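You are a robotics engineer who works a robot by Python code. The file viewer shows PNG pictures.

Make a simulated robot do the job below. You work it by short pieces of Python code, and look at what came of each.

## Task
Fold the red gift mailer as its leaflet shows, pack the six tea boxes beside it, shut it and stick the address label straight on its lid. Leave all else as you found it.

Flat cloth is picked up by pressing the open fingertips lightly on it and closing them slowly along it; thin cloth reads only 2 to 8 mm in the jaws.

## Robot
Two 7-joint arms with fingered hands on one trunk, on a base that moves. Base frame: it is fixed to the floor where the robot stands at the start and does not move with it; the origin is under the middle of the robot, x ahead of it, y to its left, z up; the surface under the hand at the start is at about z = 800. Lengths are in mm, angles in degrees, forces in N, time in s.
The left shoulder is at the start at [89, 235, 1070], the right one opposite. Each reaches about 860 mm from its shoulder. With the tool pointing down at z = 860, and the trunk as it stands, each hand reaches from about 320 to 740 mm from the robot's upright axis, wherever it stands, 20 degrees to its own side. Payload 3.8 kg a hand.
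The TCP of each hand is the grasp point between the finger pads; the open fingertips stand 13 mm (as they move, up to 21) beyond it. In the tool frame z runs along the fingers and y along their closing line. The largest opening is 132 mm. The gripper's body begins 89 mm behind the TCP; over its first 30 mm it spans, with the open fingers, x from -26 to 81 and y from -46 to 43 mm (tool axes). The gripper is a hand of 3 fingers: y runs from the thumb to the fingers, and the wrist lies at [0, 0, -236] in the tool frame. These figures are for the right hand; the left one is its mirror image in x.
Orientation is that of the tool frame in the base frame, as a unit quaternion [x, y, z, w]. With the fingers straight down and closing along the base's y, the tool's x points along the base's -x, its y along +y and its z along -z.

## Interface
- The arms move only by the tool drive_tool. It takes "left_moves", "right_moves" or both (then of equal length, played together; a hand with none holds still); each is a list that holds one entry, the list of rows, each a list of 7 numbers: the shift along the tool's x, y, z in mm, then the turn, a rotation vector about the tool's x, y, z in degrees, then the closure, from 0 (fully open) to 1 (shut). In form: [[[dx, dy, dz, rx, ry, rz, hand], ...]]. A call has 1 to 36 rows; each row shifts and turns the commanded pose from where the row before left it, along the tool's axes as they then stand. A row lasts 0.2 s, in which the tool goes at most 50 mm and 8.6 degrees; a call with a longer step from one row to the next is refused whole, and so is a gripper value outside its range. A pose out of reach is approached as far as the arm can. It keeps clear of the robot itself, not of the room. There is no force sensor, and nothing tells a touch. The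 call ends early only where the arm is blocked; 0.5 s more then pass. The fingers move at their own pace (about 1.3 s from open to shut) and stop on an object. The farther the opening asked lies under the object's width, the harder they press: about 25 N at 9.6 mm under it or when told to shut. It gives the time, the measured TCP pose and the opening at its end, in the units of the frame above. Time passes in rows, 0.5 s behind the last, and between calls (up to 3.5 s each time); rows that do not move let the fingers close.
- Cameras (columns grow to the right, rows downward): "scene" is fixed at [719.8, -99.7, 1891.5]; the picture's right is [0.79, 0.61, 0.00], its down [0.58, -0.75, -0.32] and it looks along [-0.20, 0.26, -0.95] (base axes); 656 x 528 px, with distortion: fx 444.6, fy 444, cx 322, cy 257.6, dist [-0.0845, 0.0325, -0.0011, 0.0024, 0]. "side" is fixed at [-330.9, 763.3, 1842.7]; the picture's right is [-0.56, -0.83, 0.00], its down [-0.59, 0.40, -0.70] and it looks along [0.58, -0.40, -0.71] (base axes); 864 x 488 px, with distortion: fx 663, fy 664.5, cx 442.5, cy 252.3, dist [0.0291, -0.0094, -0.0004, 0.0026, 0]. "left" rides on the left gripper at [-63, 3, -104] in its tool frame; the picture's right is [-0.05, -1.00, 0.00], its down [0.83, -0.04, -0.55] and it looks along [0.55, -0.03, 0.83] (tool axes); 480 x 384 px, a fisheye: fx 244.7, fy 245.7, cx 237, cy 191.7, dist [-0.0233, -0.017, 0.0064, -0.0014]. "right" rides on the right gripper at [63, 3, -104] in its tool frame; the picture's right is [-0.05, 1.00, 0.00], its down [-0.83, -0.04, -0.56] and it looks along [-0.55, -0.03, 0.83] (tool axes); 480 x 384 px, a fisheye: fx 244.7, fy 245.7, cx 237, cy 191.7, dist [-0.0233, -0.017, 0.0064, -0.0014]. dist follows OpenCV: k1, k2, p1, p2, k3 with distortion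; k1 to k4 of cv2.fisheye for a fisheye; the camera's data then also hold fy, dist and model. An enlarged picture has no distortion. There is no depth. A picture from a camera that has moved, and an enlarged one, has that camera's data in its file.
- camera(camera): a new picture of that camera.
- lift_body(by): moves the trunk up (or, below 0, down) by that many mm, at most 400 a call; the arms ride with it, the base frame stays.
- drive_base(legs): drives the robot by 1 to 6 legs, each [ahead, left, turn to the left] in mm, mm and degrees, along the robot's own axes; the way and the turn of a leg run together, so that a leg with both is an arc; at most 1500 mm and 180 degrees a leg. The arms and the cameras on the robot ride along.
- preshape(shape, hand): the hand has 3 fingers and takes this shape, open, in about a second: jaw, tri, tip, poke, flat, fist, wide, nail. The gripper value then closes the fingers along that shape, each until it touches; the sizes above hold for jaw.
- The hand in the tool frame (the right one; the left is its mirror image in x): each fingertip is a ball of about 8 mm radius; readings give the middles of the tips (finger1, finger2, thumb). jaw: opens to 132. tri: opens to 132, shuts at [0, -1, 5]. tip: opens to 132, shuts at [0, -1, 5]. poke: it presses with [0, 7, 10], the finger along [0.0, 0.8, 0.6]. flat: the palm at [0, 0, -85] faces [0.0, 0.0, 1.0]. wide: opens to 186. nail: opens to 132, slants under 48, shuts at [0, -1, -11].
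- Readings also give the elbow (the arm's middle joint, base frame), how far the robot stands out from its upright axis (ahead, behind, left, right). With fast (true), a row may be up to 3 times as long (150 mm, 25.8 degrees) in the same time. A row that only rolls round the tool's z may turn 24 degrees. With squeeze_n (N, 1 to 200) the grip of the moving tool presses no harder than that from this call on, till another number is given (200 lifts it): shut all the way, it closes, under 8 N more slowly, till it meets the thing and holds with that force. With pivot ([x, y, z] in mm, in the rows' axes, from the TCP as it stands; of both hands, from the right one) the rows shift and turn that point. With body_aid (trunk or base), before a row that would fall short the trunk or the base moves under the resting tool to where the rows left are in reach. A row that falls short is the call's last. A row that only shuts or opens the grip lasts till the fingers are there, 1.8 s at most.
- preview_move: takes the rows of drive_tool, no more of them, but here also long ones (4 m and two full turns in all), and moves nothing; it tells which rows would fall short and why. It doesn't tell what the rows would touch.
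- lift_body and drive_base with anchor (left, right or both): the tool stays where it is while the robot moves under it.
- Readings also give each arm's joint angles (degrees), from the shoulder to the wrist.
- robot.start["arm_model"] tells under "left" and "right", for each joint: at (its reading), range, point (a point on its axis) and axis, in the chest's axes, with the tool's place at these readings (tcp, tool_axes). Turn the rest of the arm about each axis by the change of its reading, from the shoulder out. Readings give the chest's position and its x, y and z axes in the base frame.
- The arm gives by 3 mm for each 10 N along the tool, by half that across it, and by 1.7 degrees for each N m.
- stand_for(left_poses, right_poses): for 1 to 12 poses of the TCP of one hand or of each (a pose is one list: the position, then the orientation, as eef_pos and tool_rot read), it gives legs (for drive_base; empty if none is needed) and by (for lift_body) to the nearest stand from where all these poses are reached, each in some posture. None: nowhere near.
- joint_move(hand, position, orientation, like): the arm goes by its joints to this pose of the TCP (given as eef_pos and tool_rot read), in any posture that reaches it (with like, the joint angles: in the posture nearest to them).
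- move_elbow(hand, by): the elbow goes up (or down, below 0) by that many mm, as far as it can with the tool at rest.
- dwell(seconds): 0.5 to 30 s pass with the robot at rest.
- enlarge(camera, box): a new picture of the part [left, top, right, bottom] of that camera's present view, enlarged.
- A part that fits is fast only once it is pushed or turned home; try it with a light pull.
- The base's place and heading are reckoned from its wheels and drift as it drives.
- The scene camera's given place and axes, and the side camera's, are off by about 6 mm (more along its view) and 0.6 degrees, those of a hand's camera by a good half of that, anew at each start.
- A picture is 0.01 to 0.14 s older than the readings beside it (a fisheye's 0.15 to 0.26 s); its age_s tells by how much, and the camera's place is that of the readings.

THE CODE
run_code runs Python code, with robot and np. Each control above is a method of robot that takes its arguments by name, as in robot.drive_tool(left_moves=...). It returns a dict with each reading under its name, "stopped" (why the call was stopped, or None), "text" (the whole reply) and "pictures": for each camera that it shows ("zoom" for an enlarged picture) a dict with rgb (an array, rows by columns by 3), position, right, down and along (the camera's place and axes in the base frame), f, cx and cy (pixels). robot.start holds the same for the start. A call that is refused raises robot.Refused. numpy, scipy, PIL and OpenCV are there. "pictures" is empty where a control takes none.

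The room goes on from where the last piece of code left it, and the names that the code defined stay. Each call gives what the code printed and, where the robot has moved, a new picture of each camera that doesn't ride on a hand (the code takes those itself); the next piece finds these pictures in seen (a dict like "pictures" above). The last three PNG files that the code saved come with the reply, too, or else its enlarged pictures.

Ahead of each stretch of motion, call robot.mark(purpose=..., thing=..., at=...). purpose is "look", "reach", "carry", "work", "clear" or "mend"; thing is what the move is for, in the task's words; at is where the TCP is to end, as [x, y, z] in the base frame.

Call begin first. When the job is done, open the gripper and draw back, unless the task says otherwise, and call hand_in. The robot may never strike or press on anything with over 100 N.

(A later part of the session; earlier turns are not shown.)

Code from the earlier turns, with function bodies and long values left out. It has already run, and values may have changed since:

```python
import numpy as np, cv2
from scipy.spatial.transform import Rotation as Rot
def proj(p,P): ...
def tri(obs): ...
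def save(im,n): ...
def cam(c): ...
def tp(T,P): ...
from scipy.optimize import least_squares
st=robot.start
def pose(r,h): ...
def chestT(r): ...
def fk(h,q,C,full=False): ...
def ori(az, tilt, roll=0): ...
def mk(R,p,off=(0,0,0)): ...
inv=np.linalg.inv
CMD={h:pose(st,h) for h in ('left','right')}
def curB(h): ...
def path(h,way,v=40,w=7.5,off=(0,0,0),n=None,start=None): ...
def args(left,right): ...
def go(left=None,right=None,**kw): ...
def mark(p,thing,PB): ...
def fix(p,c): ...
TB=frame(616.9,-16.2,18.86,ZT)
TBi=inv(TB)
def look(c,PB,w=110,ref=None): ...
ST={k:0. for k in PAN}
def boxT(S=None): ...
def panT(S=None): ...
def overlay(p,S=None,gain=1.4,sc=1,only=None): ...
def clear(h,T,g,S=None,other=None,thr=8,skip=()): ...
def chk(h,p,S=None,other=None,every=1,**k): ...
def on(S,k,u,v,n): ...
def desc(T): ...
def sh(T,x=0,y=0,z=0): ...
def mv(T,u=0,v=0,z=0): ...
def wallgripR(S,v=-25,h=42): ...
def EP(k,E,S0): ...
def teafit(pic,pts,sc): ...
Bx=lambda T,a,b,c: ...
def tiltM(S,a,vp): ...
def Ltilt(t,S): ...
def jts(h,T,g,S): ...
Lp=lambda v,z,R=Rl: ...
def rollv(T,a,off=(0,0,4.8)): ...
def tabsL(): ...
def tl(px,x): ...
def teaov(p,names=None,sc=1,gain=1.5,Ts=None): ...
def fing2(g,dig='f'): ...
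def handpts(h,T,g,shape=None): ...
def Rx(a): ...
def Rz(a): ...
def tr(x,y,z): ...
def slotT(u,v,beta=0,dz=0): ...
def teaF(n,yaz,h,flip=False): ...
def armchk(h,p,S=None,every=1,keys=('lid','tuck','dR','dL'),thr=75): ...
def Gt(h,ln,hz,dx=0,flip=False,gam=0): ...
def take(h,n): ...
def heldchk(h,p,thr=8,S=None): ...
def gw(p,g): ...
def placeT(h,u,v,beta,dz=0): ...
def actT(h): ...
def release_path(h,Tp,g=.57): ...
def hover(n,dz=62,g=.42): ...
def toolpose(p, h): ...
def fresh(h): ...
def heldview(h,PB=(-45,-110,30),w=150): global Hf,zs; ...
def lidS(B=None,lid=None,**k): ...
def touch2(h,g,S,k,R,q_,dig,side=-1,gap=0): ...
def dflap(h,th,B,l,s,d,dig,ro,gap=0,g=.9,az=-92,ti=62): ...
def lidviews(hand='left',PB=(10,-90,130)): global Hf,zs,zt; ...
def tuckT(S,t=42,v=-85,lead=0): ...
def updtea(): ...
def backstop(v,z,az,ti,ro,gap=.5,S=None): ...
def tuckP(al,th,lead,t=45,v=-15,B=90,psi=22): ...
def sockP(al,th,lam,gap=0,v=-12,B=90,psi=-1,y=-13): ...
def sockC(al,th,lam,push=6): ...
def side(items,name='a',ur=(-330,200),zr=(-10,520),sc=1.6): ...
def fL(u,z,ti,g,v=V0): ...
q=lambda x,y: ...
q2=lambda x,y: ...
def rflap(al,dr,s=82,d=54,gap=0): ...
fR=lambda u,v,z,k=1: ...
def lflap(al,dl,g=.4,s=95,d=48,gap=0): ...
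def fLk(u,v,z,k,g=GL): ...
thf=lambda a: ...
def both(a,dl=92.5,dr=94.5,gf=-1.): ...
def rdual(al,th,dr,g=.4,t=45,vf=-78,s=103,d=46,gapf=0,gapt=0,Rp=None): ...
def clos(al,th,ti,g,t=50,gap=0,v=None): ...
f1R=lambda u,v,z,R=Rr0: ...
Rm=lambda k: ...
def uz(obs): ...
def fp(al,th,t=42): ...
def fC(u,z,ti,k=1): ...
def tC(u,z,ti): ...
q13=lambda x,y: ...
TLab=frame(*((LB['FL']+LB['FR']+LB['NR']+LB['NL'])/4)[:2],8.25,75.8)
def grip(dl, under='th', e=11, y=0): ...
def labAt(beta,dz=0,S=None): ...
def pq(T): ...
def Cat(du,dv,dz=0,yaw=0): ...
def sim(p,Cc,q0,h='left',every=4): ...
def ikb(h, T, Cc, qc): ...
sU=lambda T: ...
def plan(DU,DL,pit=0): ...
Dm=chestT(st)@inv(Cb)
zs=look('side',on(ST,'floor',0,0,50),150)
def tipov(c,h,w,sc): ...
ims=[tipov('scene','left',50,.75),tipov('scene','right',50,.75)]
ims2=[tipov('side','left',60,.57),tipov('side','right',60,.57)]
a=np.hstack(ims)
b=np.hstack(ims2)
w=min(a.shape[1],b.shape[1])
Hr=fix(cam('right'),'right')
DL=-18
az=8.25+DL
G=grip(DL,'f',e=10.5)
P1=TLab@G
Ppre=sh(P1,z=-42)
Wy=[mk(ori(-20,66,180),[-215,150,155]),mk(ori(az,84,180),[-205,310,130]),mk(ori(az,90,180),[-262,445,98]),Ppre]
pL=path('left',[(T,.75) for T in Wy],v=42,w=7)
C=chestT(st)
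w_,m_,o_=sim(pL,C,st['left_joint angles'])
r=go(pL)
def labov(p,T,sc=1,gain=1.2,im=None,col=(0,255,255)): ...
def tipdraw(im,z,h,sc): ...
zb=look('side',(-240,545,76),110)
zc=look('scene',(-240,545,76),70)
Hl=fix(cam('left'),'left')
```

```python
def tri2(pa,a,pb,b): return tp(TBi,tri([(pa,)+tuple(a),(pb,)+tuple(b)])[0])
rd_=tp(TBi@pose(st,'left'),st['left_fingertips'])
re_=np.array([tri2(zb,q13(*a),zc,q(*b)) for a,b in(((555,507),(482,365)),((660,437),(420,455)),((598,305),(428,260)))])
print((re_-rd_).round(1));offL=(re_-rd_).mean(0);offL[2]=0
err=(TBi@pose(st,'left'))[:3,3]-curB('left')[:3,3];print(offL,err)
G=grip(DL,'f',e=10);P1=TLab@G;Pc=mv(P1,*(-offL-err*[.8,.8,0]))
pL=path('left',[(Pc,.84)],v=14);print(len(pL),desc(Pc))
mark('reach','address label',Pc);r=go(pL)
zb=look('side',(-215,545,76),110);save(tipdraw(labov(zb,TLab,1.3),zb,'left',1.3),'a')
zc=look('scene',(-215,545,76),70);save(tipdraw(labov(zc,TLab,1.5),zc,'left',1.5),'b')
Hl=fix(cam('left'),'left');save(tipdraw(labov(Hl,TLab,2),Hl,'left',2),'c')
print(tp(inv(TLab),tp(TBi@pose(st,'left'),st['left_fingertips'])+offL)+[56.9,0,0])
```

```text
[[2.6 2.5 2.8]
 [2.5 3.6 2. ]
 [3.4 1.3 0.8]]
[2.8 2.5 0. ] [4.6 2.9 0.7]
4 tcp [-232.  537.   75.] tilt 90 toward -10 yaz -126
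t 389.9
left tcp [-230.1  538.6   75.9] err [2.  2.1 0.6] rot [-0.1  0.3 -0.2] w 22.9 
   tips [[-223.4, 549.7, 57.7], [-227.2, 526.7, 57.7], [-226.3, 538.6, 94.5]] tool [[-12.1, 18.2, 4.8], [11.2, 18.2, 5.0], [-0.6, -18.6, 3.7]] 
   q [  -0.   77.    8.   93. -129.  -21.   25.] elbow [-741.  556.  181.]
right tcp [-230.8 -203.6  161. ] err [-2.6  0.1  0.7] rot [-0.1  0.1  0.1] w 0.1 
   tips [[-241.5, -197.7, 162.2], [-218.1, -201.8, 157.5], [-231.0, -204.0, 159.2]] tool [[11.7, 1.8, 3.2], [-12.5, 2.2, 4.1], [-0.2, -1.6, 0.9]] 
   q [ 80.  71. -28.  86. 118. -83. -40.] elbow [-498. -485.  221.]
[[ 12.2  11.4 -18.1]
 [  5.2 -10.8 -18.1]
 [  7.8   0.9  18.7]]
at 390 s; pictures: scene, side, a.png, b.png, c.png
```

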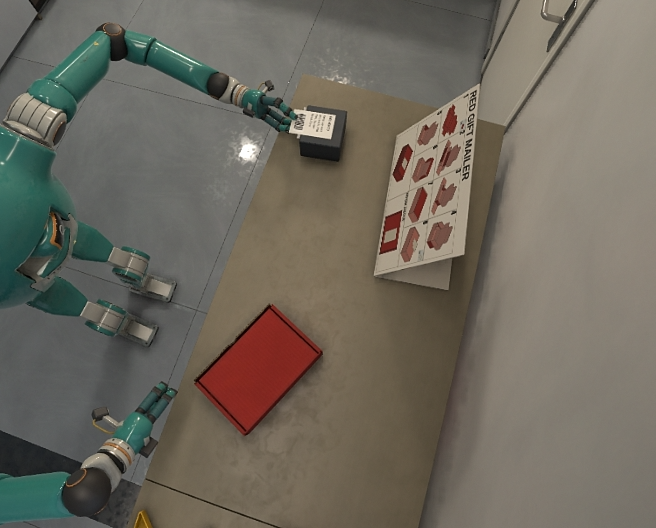

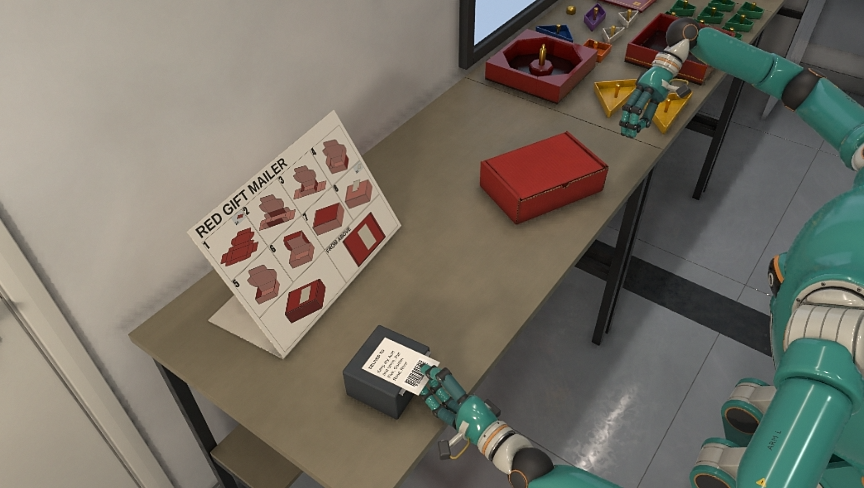

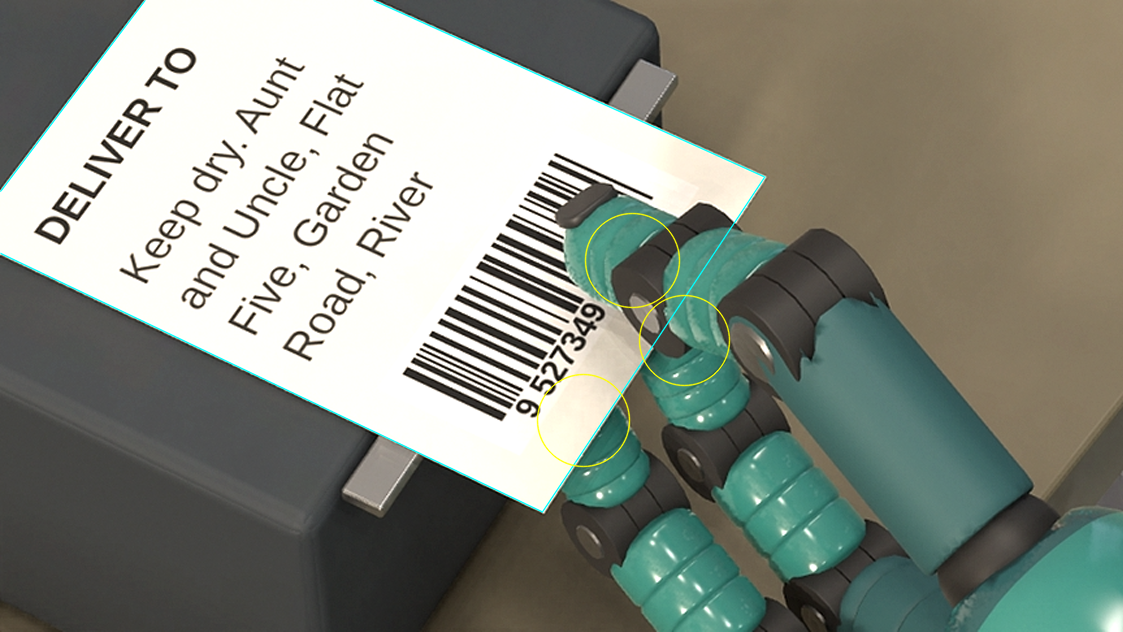

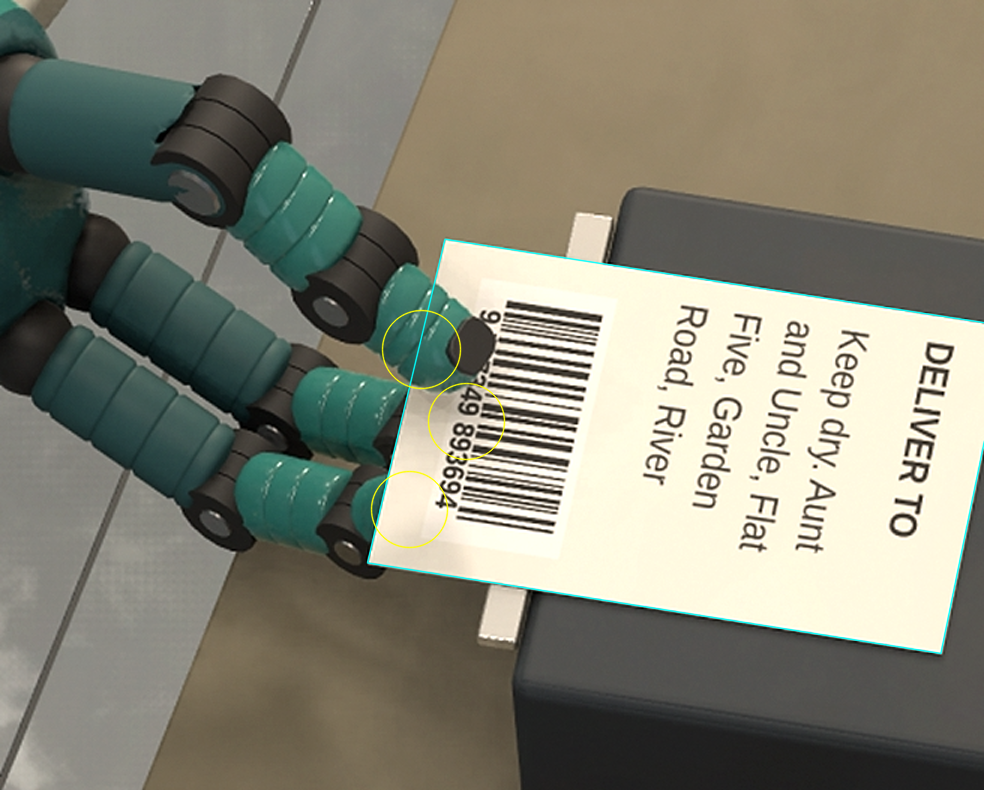

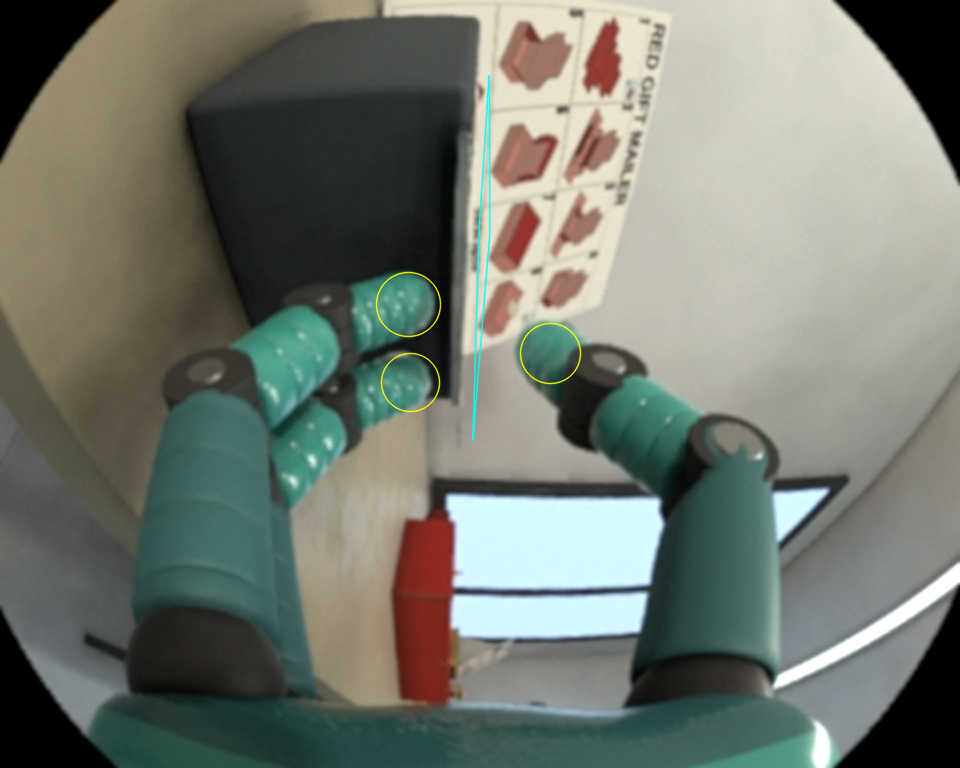

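```python
Pc2=mv(Pc,2,.3,-2.5)
mark('reach','address label',Pc2)
r=go([(mv(Pc,1.2,.2,-1.5),.87),(Pc2,.9),(Pc2,1.)],squeeze_n=10)
zb=look('side',(-200,545,76),120);save(labov(zb,TLab,1.3,gain=1),'a')
zc=look('scene',(-200,545,76),75);save(labov(zc,TLab,1.5,gain=1),'b')
Hl=fix(cam('left'),'left');save(cv2.resize(Hl['rgb'],None,fx=2,fy=2,interpolation=cv2.INTER_CUBIC),'c')
```

```text
t 391.9
left tcp [-228.6  538.    72.5] err [ 1.6  1.2 -0.3] rot [-0.1  0.3 -0.2] w 0.0 
   tips [[-221.8, 549.5, 65.6], [-225.0, 525.3, 65.5], [-225.1, 537.9, 80.3]] tool [[-12.5, 6.9, 4.7], [11.9, 7.0, 5.7], [-0.5, -7.8, 3.4]] 
   q [   0.   77.    7.   92. -129.  -21.   25.] elbow [-740.  556.  181.]
right tcp [-230.7 -203.8  160.8] err [-2.5 -0.1  0.5] rot [-0.1  0.1  0.1] w 0.1 
   tips [[-241.3, -197.8, 162.0], [-217.9, -202.0, 157.3], [-230.9, -204.2, 159.0]] tool [[11.7, 1.8, 3.2], [-12.5, 2.2, 4.1], [-0.2, -1.6, 0.9]] 
   q [ 80.  71. -28.  86. 118. -83. -40.] elbow [-498. -485.  221.]
at 392 s; pictures: scene, side, a.png, b.png, c.png
```

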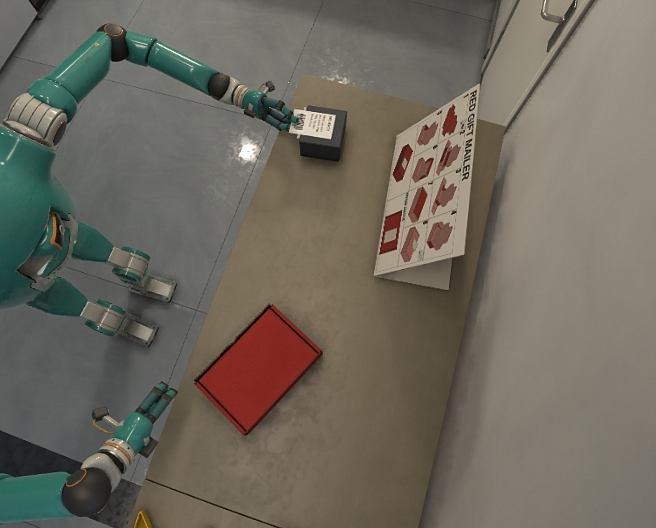

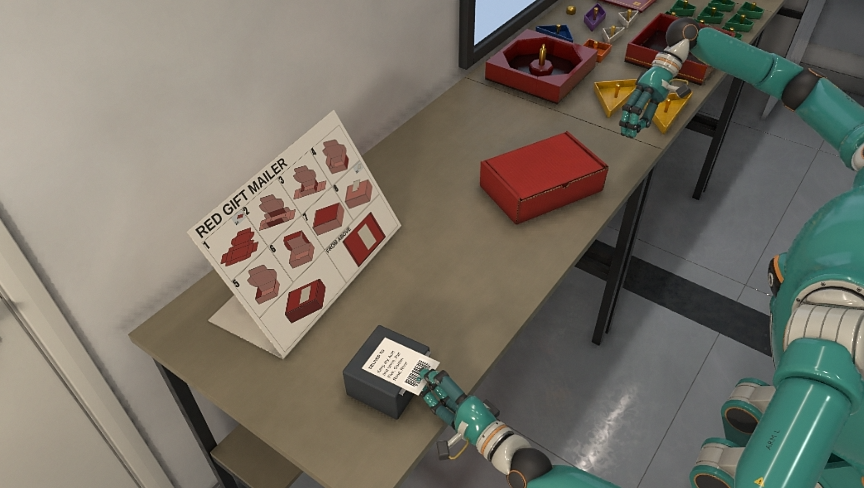

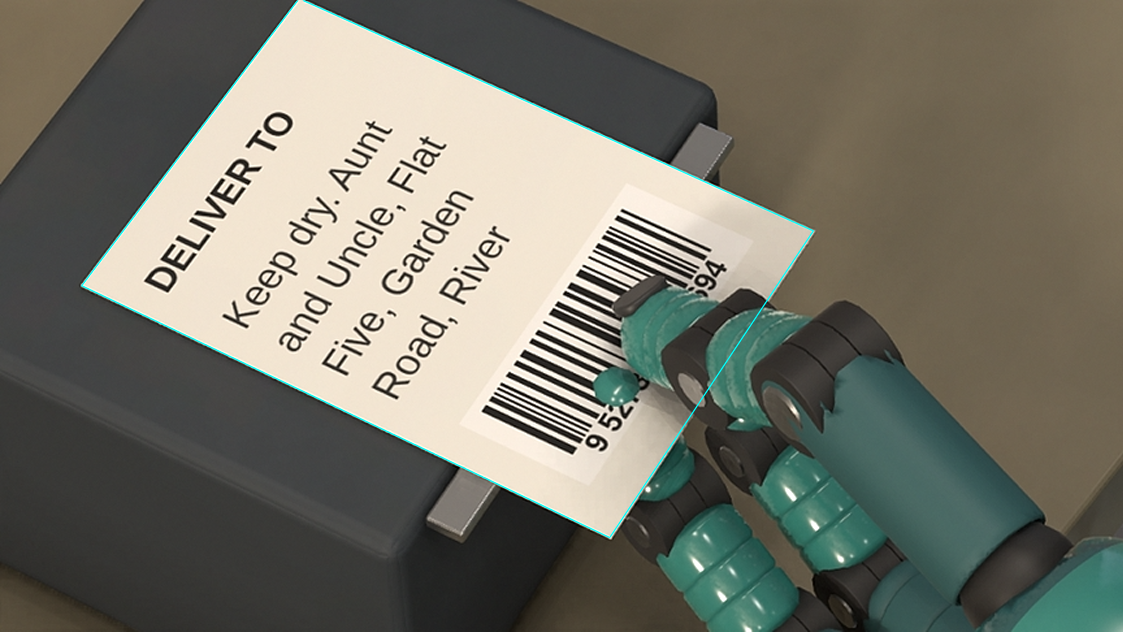

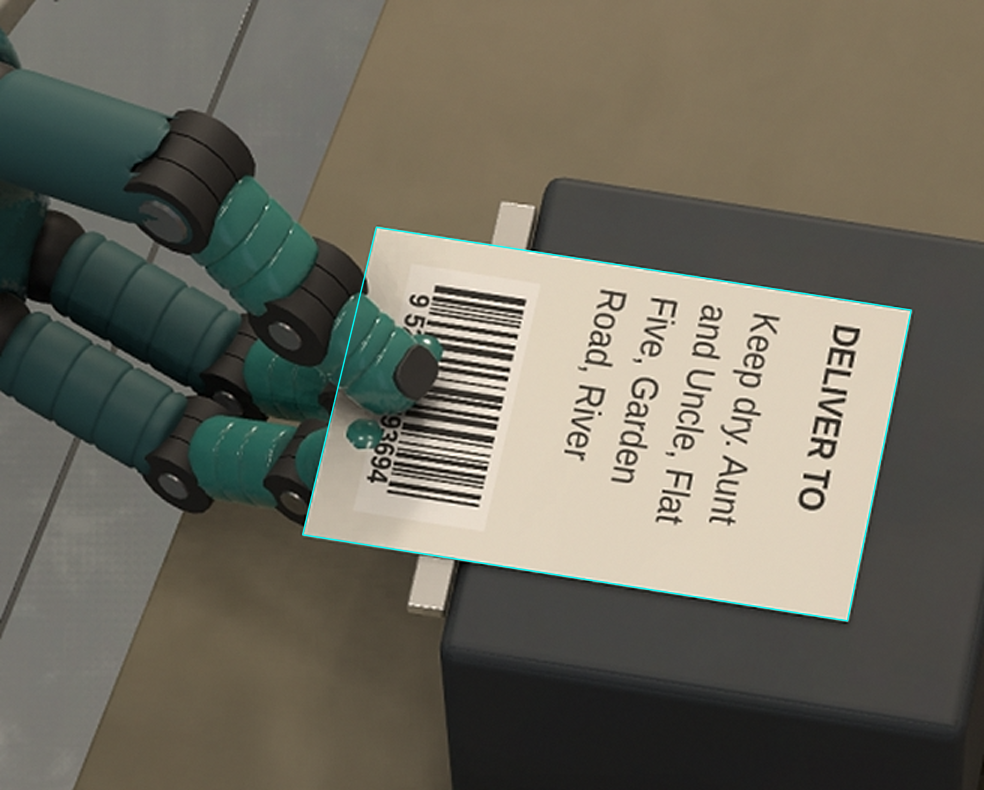

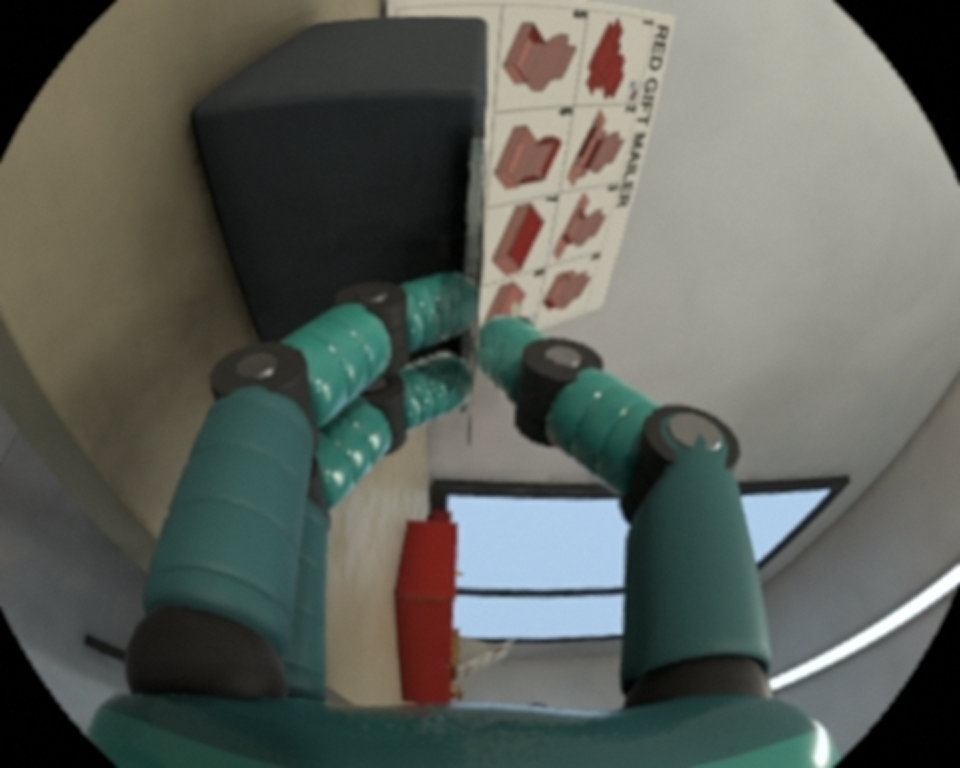

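```python
Tg0=TBi@pose(st,'left');Grel=inv(Tg0)@mv(TLab,*(-offL))   # label in the tool, by the readings
Grel[1,3]+=0;print(Grel.round(2))
def pit(T,a):
    ax=TLab[:3,1];R=Rot.from_rotvec(ax*np.radians(a)).as_matrix();return mk(R@T[:3,:3],tp(T,[0,0,4.6]),[0,0,4.6])
pL=path('left',[mv(pit(Pc2,2.5),-1,0,7),mv(pit(Pc2,5),-4,-1,20),mv(pit(Pc2,6),-8,-6,42)],v=9);print(len(pL))
mark('carry','address label',pL[-1][0]);r=go(pL)
Tl=mv(TBi@pose(st,'left')@Grel,*offL)
zb=look('side',Tl[:3,3],140);save(labov(zb,Tl,1.3,gain=1),'a')
zc=look('scene',Tl[:3,3],90);save(labov(zc,Tl,1.5,gain=1),'b')
Hl=fix(cam('left'),'left');save(cv2.resize(Hl['rgb'],None,fx=2,fy=2,interpolation=cv2.INTER_CUBIC),'c')
```

```text
[[ -0.3  -0.9   0.  -15.5]
 [ -0.   -0.   -1.   -3.5]
 [  0.9  -0.3  -0.   49. ]
 [  0.    0.    0.    1. ]]
7
t 393.6
left tcp [-233.6  532.1  115.5] err [4.5 1.3 0.2] rot [ 0.1  0.1 -0.2] w 0.0 
   tips [[-226.9, 542.9, 106.3], [-230.8, 519.3, 108.3], [-229.9, 530.8, 120.3]] tool [[-12.1, 8.3, 5.7], [11.9, 7.0, 5.7], [0.8, -5.1, 3.4]] 
   q [ -12.   84.   21.   99. -124.  -13.   29.] elbow [-752.  561.  231.]
right tcp [-230.8 -203.7  160.8] err [-2.6 -0.   0.5] rot [0.  0.2 0.1] w 0.1 
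   tips [[-241.4, -197.8, 162.0], [-218.0, -201.9, 157.3], [-231.0, -204.2, 159.0]] tool [[11.7, 1.8, 3.2], [-12.5, 2.2, 4.1], [-0.2, -1.6, 0.9]] 
   q [ 80.  71. -28.  86. 118. -83. -40.] elbow [-498. -485.  221.]
at 394 s; pictures: scene, side, a.png, b.png, c.png
```

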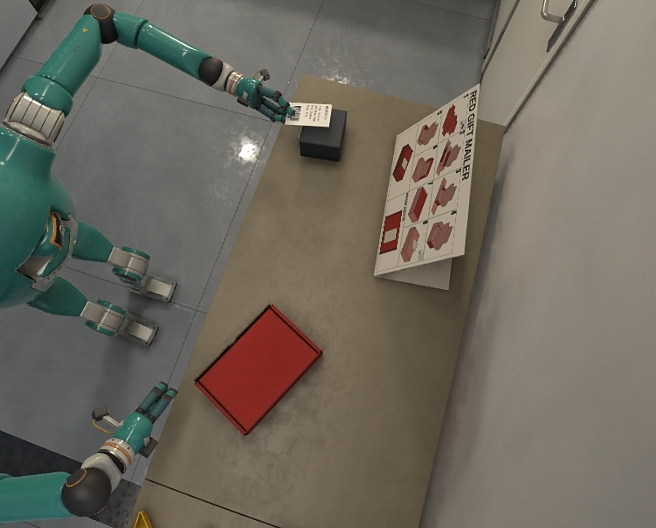

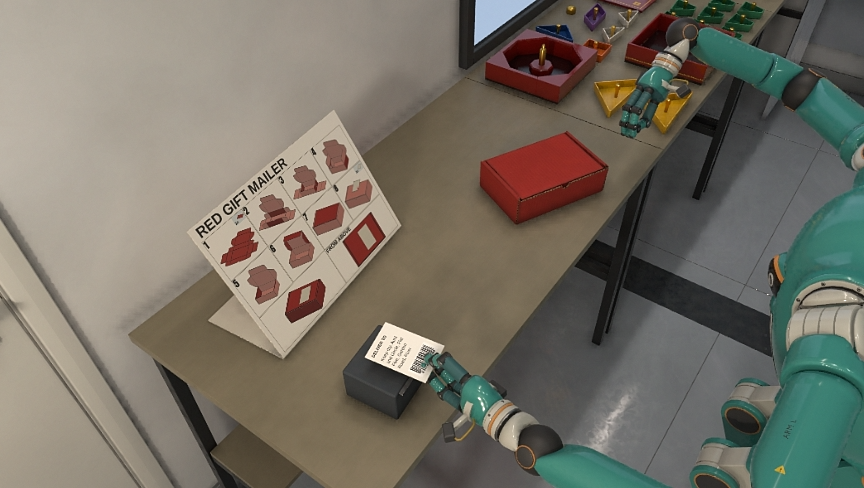

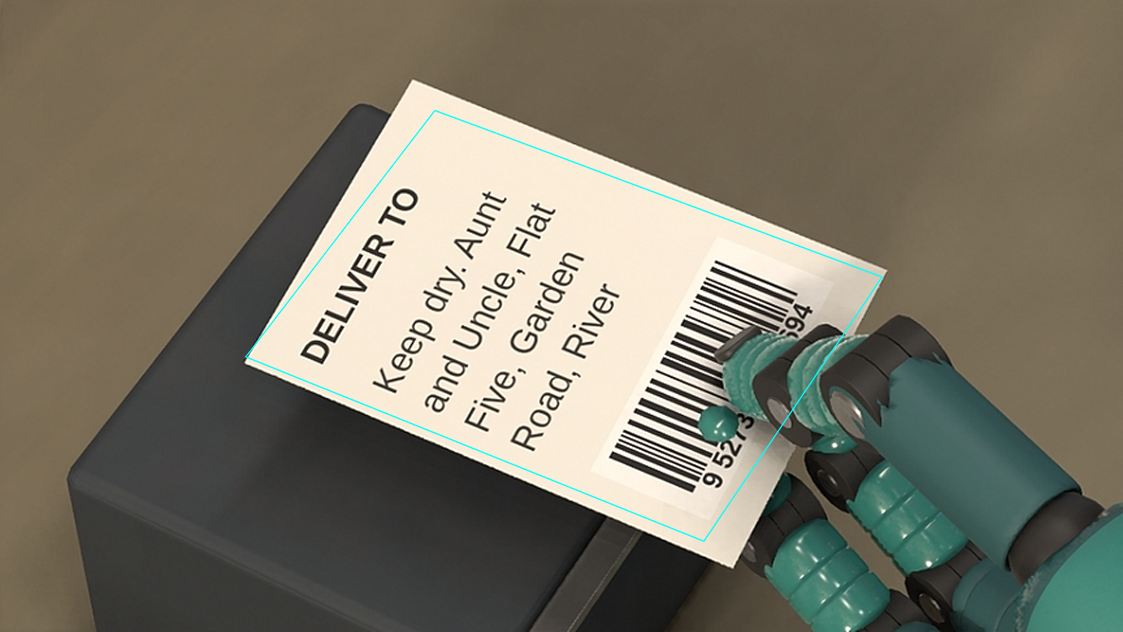

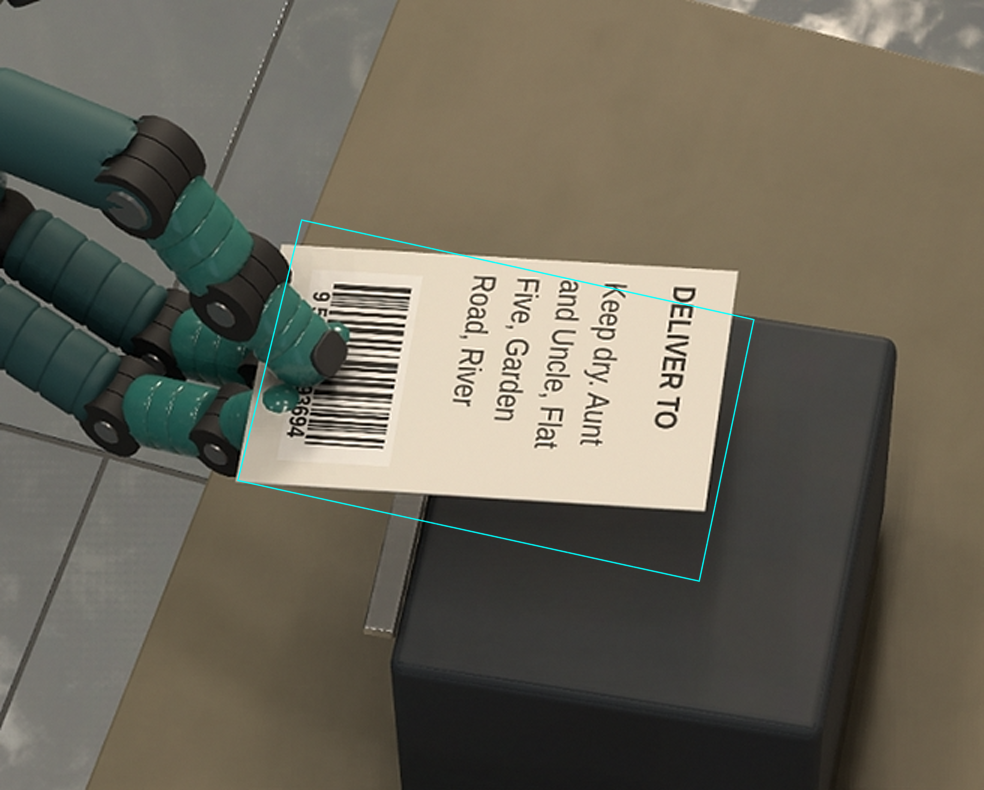

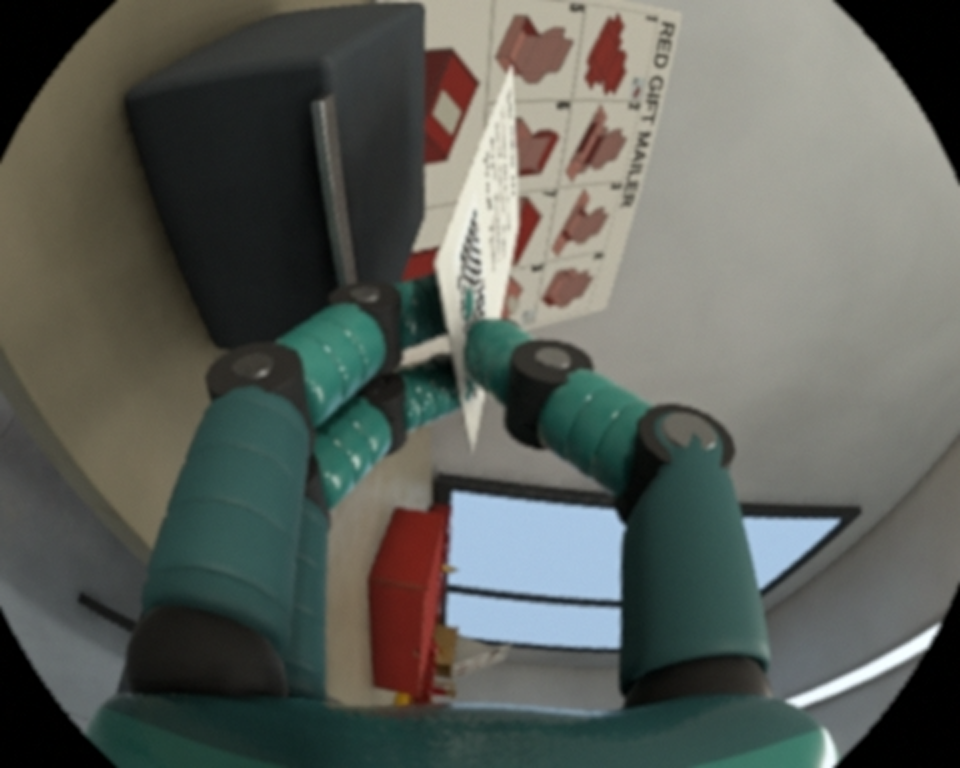

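```python
LC={'FL':(56.9,37.9,0),'FR':(56.9,-37.9,0),'NR':(-56.9,-37.9,0),'NL':(-56.9,37.9,0)}
def fitlab(obs,T0):
    def TT(x): T=T0.copy();T[:3,3]+=x[:3];T[:3,:3]=T0[:3,:3]@Rot.from_rotvec(x[3:],degrees=True).as_matrix();return T
    def f(x): return np.concatenate([(proj(p,tp(TB@TT(x),LC[k]))-np.array(px))*np.linalg.norm(tp(TB,T0[:3,3])-p['position'])/p['f'] for p,k,px in obs])
    s=least_squares(f,np.zeros(6));print('d',s.x.round(1),'res',s.fun.round(1));return TT(s.x)
Tl=fitlab([(zb,'FL',q13(245,363)),(zb,'FR',q13(412,80)),(zb,'NR',q13(887,270)),(zb,'NL',q13(734,567)),(zc,'NL',q(282,244)),(zc,'FL',q(738,271)),(zc,'FR',q(705,511)),(zc,'NR',q(237,482))],Tl)
offL=np.array([2.8,2.5,2.3]);Grel=inv(mv(TBi@pose(st,'left'),*offL))@Tl;print(Grel.round(2));print(tp(inv(Grel),st['left_fingertips'])+[56.9,0,0])
zs=look('side',on(ST,'floor',0,0,50),150);zt=look('scene',on(ST,'floor',0,0,75),150)
save(overlay(zs,ST,gain=1.5,sc=1.3,only=['lid']),'a');save(overlay(zt,ST,gain=1.6,sc=1.5,only=['lid']),'b')
```

```text
d [-3.   2.1  5.1 -7.1 -9.   3.8] res [ 0.  -0.1 -0.1  0.1 -0.4 -0.1 -0.4 -0.1 -0.3  0.2 -0.  -0.  -0.   0.  -0.4  0. ]
[[ -0.4  -0.9  -0.1 -17. ]
 [ -0.2   0.1  -1.   -6. ]
 [  0.9  -0.4  -0.2  45.5]
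 [  0.    0.    0.    1. ]]
[[ 16.5  11.7  -6.6]
 [  7.6 -10.7  -6.8]
 [ 11.6  -1.1   6.2]]
at 394 s; pictures: a.png, b.png
```

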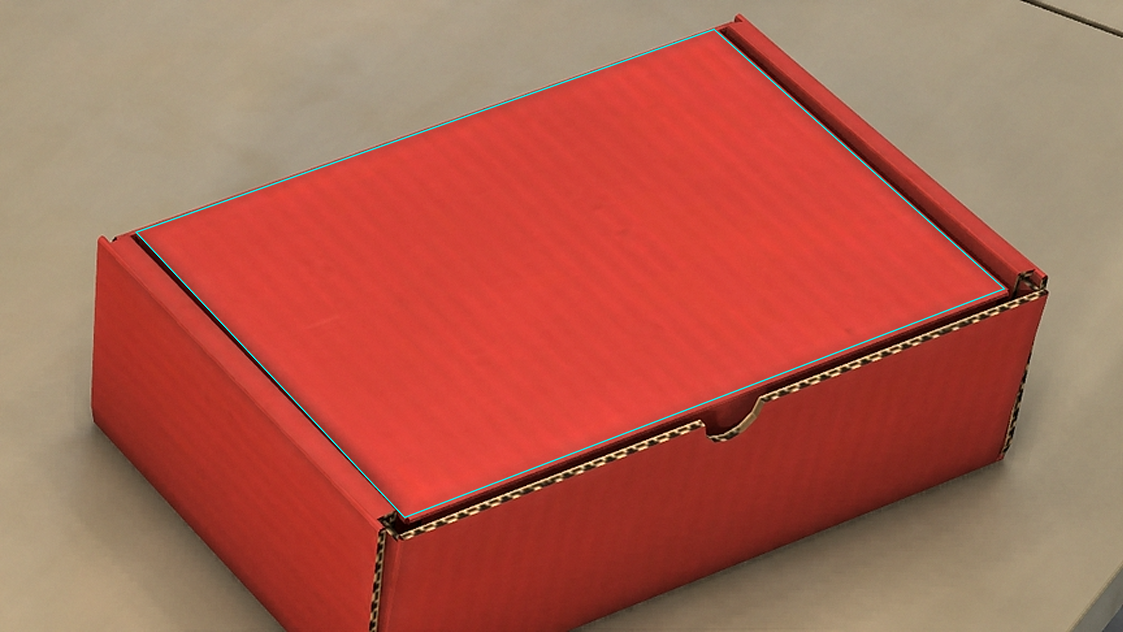

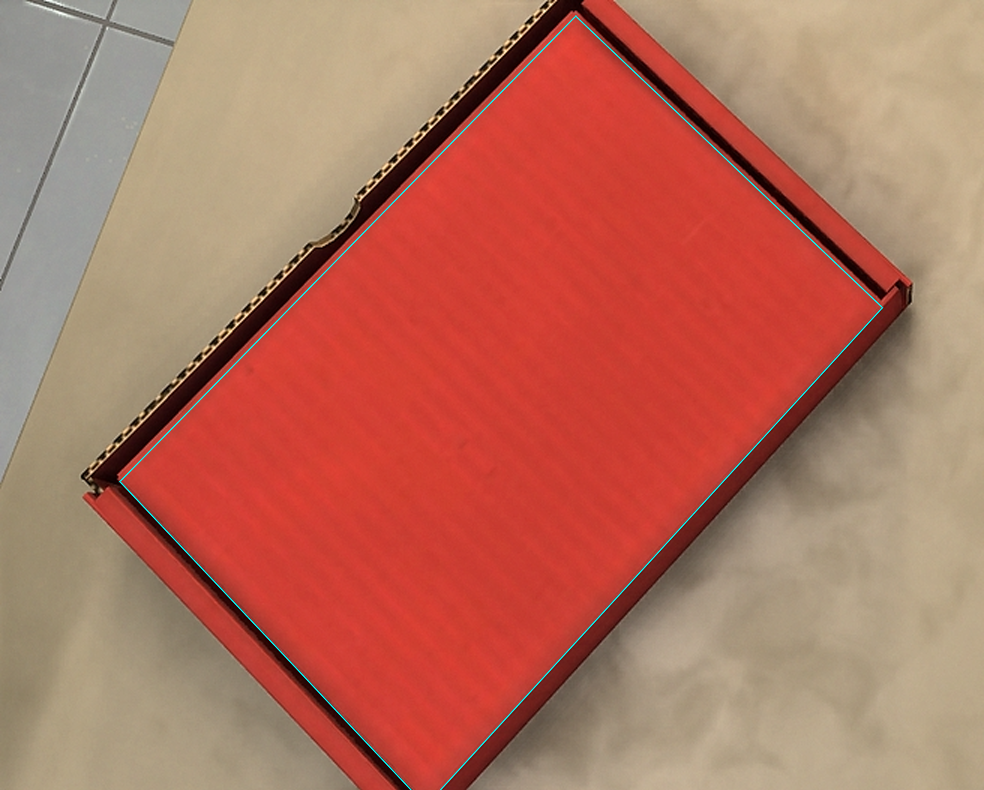

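```python
Tlid=panT()['lid'];Bi=inv(boxT())
ztop=lambda u:75.0+(u-80)*np.tan(np.radians(1))
UF=2.7+56.9
def labAt(beta,dz=0):
    return boxT()@mk(Rot.from_euler('y',beta,degrees=True).as_matrix(),[UF,0,ztop(UF)+.2+dz],[56.9,0,0])
handAt=lambda Tl:mv(Tl@inv(Grel),*(-offL))
for b in(12,14,16,18):
    T=labAt(b)@inv(Grel);print(b,desc(T),clear('left',T,.98,ST,thr=10,skip=('other',)),clear('left',T,.9,ST,thr=10,skip=('other',)))
RP=ori(50,40)
def thR(u,v,z,R=None): return mk(RP if R is None else R,tp(boxT(),[u,v,z]),[0,-16,4.4])
Tpin=thR(UF-8,0,ztop(UF)+2.2+8.5);TLp=labAt(15)@inv(Grel)
print(desc(Tpin),clear('right',Tpin,.9,ST,other=(TLp,.9),thr=30))
C=chestT(st)
for T in(Tpin,thR(-45,28,82),thR(50,28,82),thR(50,-28,82)):
    q_,e,m=ikb('right',TB@T,C,np.array(st['right_joint angles']));print(q_.round(),round(e,1),round(m),tp(TBi,fk('right',q_,C,True)[1][3]).round())
```

```text
12 tcp [-122.  -72.  100.] tilt 68 toward -47 yaz 136 {'F:f1m': -4.0, 'F:f1p': -4.3, 'F:f2m': -1.3, 'F:f2p': 3.7, 'lid:f1tip': 6.6, 'lid:f1d': 0.1, 'lid:f1m': -3.8, 'lid:f1p': 5.2, 'lid:f2tip': 7.2, 'lid:f2d': 0.7, 'lid:f2m': -3.1, 'tuck:f1m': -1.4, 'tuck:f1p': 4.0, 'tuck:f2d': 6.8, 'tuck:f2m': -0.1} {'F:f1m': -6.0, 'F:f1p': -3.5, 'F:f2m': -2.7, 'F:f2p': 5.3, 'lid:f1tip': 1.8, 'lid:f1d': -4.4, 'lid:f1m': -8.2, 'lid:f1p': 7.1, 'lid:f2tip': 2.4, 'lid:f2d': -3.8, 'lid:f2m': -7.5, 'tuck:f1d': 9.8, 'tuck:f1m': -4.6, 'tuck:f1p': 5.5, 'tuck:f2d': 2.1, 'tuck:f2m': -4.8}
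14 tcp [-121.  -73.  103.] tilt 66 toward -48 yaz 137 {'F:f1m': 1.0, 'F:f1p': -0.1, 'F:f2m': 3.2, 'F:f2p': 6.4, 'lid:f1d': 4.1, 'lid:f1m': 0.4, 'lid:f1p': 7.3, 'lid:f2d': 5.0, 'lid:f2m': 1.4, 'tuck:f1m': 3.2, 'tuck:f1p': 6.8, 'tuck:f2m': 4.4} {'F:f1m': -1.3, 'F:f1p': -0.3, 'F:f2m': 1.1, 'F:f2p': 7.3, 'lid:f1tip': 5.2, 'lid:f1d': -0.3, 'lid:f1m': -3.9, 'lid:f1p': 8.6, 'lid:f2tip': 6.2, 'lid:f2d': 0.6, 'lid:f2m': -3.0, 'tuck:f1m': 0.1, 'tuck:f1p': 7.6, 'tuck:f2d': 5.6, 'tuck:f2m': -0.4}
16 tcp [-120.  -73.  107.] tilt 64 toward -48 yaz 139 {'F:f1m': 6.0, 'F:f1p': 4.7, 'F:f2m': 8.0, 'lid:f1d': 8.1, 'lid:f1m': 4.6, 'lid:f2d': 9.3, 'lid:f2m': 5.9, 'tuck:f1m': 8.0, 'tuck:f2m': 8.8} {'F:f1m': 3.6, 'F:f1p': 4.0, 'F:f2m': 5.4, 'lid:f1tip': 8.7, 'lid:f1d': 3.7, 'lid:f1m': 0.4, 'lid:f2tip': 9.9, 'lid:f2d': 5.0, 'lid:f2m': 1.6, 'tuck:f1m': 4.8, 'tuck:f2d': 9.5, 'tuck:f2m': 4.2}
18 tcp [-119.  -73.  110.] tilt 62 toward -48 yaz 140 {'F:f1p': 9.6, 'lid:f1m': 8.8} {'F:f1m': 8.5, 'F:f1p': 8.6, 'lid:f1d': 7.7, 'lid:f1m': 4.6, 'lid:f2d': 9.3, 'lid:f2m': 6.2, 'tuck:f1m': 9.5, 'tuck:f2m': 8.7}
tcp [ -30. -105.  100.] tilt 40 toward 50 yaz 50 {'B:f2tip': 25.7, 'B:thtip': 23.1, 'B:thd': 25.0, 'B:thm': 29.4, 'lid:f1tip': 22.5, 'lid:f1d': 28.6, 'lid:f2tip': 22.1, 'lid:f2d': 28.2, 'lid:thtip': 3.2, 'lid:thd': 5.3, 'lid:thm': 9.8, 'lid:thp': 16.0}
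[100.  42. -43.  53.  83. -67. -25.] 0.0 48 [-401. -330.  224.]
[ 94.  46. -45.  80.  74. -67.  -1.] 0.0 48 [-413. -356.  201.]
[103.  38. -46.  47.  83. -65. -26.] 0.0 45 [-393. -303.  231.]
[ 96.  46. -40.  59.  82. -68. -24.] 0.0 47 [-411. -356.  213.]
at 394 s; pictures: none, as the robot has not moved
```

```python
Th=handAt(labAt(18,12));Tc=curB('left')
def blend(A_,B_,k,p): return mk(Rot.from_rotvec(k*Rot.from_matrix(B_[:3,:3]@A_[:3,:3].T).as_rotvec()).as_matrix()@A_[:3,:3],p)
Wy=[blend(Tc,Th,.15,[-222,440,140]),blend(Tc,Th,.45,[-180,250,165]),blend(Tc,Th,.85,[-138,10,160]),Th]
pL=path('left',[(T,1.) for T in Wy],v=38,w=6)
Thr=thR(UF+12,-72,112)
pR=path('right',[(blend(curB('right'),Thr,.6,[-130,-195,160]),.95),(Thr,.9)],v=30,n=len(pL));print(len(pL),len(pR))
chk('left',pL,ST,thr=20,other=pR);chk('right',pR,ST,thr=20,other=pL)
w_,m_,o_=sim(pL,C,st['left_joint angles']);print(w_,m_);[print(x[0],x[1]) for x in o_[::4]]
r=robot.preview_move(**args(pL,pR));print(r['text'][:100])
```

```text
18 18
17 {'F:f1p': 19.7, 'lid:f1m': 19.5}
0.03369086772457692 23.220864041355625
[ -12   83   23  102 -124  -10   28] [-754  561  228]
[  11   80   15  117 -129   16   30] [-703  556  194]
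[  47   73  -11  121 -132   37   32] [-592  520  160]
[  72   55  -29  113 -133   51   28] [-483  430  140]
[  85   37  -40   94 -131   51   20] [-425  325  139]
every row is in reach
left fingertips at the last pose, as now bent (base frame): [[533.0, -118.0, 9
at 394 s; pictures: scene, side
```

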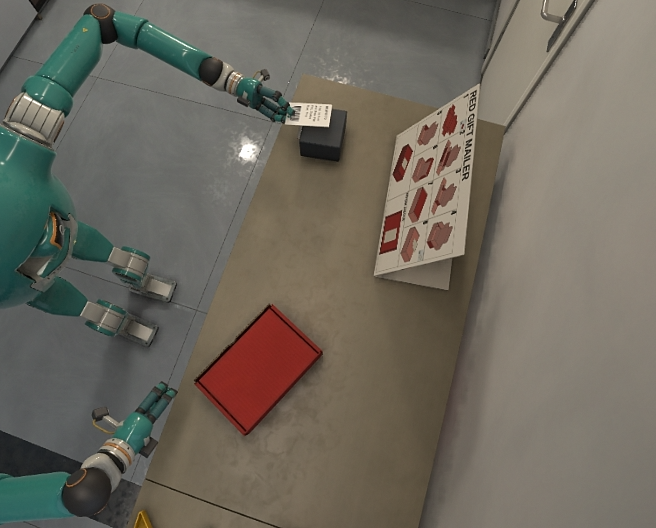

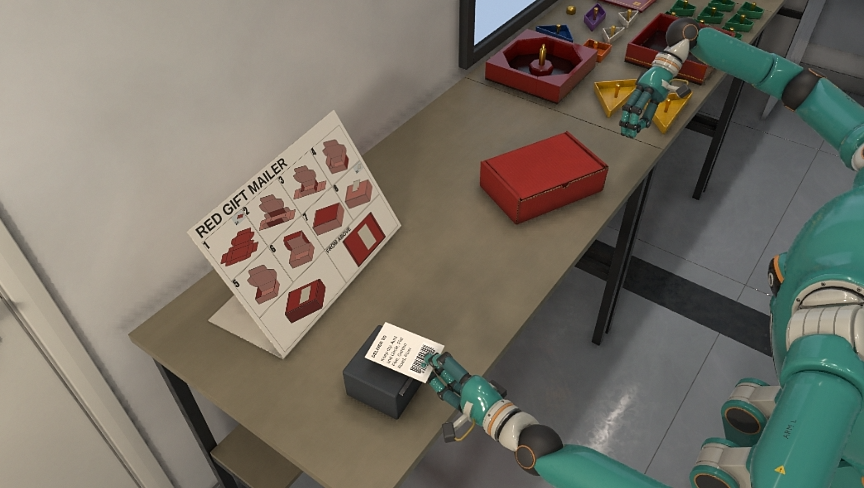

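```python
mark('carry','address label',Th);r=go(pL,pR)
def labviews(Tl,Tt=None):
    global zb,zc,Hl,Hr
    zb=look('side',on(ST,'floor',0,0,85),95);im=labov(zb,Tl,1.3,gain=1)
    if Tt is not None: labov(zb,Tt,1.3,im=im,col=(0,255,0))
    save(tipdraw(im,zb,'right',1.3),'a')
    zc=look('scene',on(ST,'floor',0,0,85),105);im=labov(zc,Tl,1.5,gain=1)
    if Tt is not None: labov(zc,Tt,1.5,im=im,col=(0,255,0))
    save(tipdraw(im,zc,'right',1.5),'b')
    Hl=fix(cam('left'),'left');Hr=fix(cam('right'),'right');save(np.hstack([cv2.resize(x['rgb'],None,fx=1.6,fy=1.6,interpolation=cv2.INTER_CUBIC) for x in(Hl,Hr)]),'c')
Tl=mv(TBi@pose(st,'left'),*offL)@Grel;labviews(Tl)
```

```text
t 397.7
left tcp [-121.1  -75.6  119. ] err [ 1.1  0.3 -1. ] rot [-0.2  0.1 -0.3] w 0.0 
   tips [[-112.6, -68.0, 107.8], [-130.1, -84.2, 112.4], [-118.5, -78.3, 122.0]] tool [[-12.1, 9.1, 5.1], [12.0, 6.4, 3.6], [0.1, -4.4, 1.9]] 
   q [  86.   37.  -42.   92. -129.   48.   20.] elbow [-422.  321.  141.]
right tcp [ -44.3 -179.   126.4] err [-2.8  0.3 -0.3] rot [-0.1  0.2 -0. ] w 12.2 
   tips [[-44.0, -160.7, 130.8], [-25.5, -176.1, 131.7], [-49.9, -186.2, 112.5]] tool [[11.5, 13.7, 5.7], [-12.6, 14.4, 5.1], [-0.4, -15.9, 4.8]] 
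   q [ 99.  53. -44.  58.  90. -69. -28.] elbow [-419. -384.  238.]
at 398 s; pictures: scene, side, a.png, b.png, c.png
```

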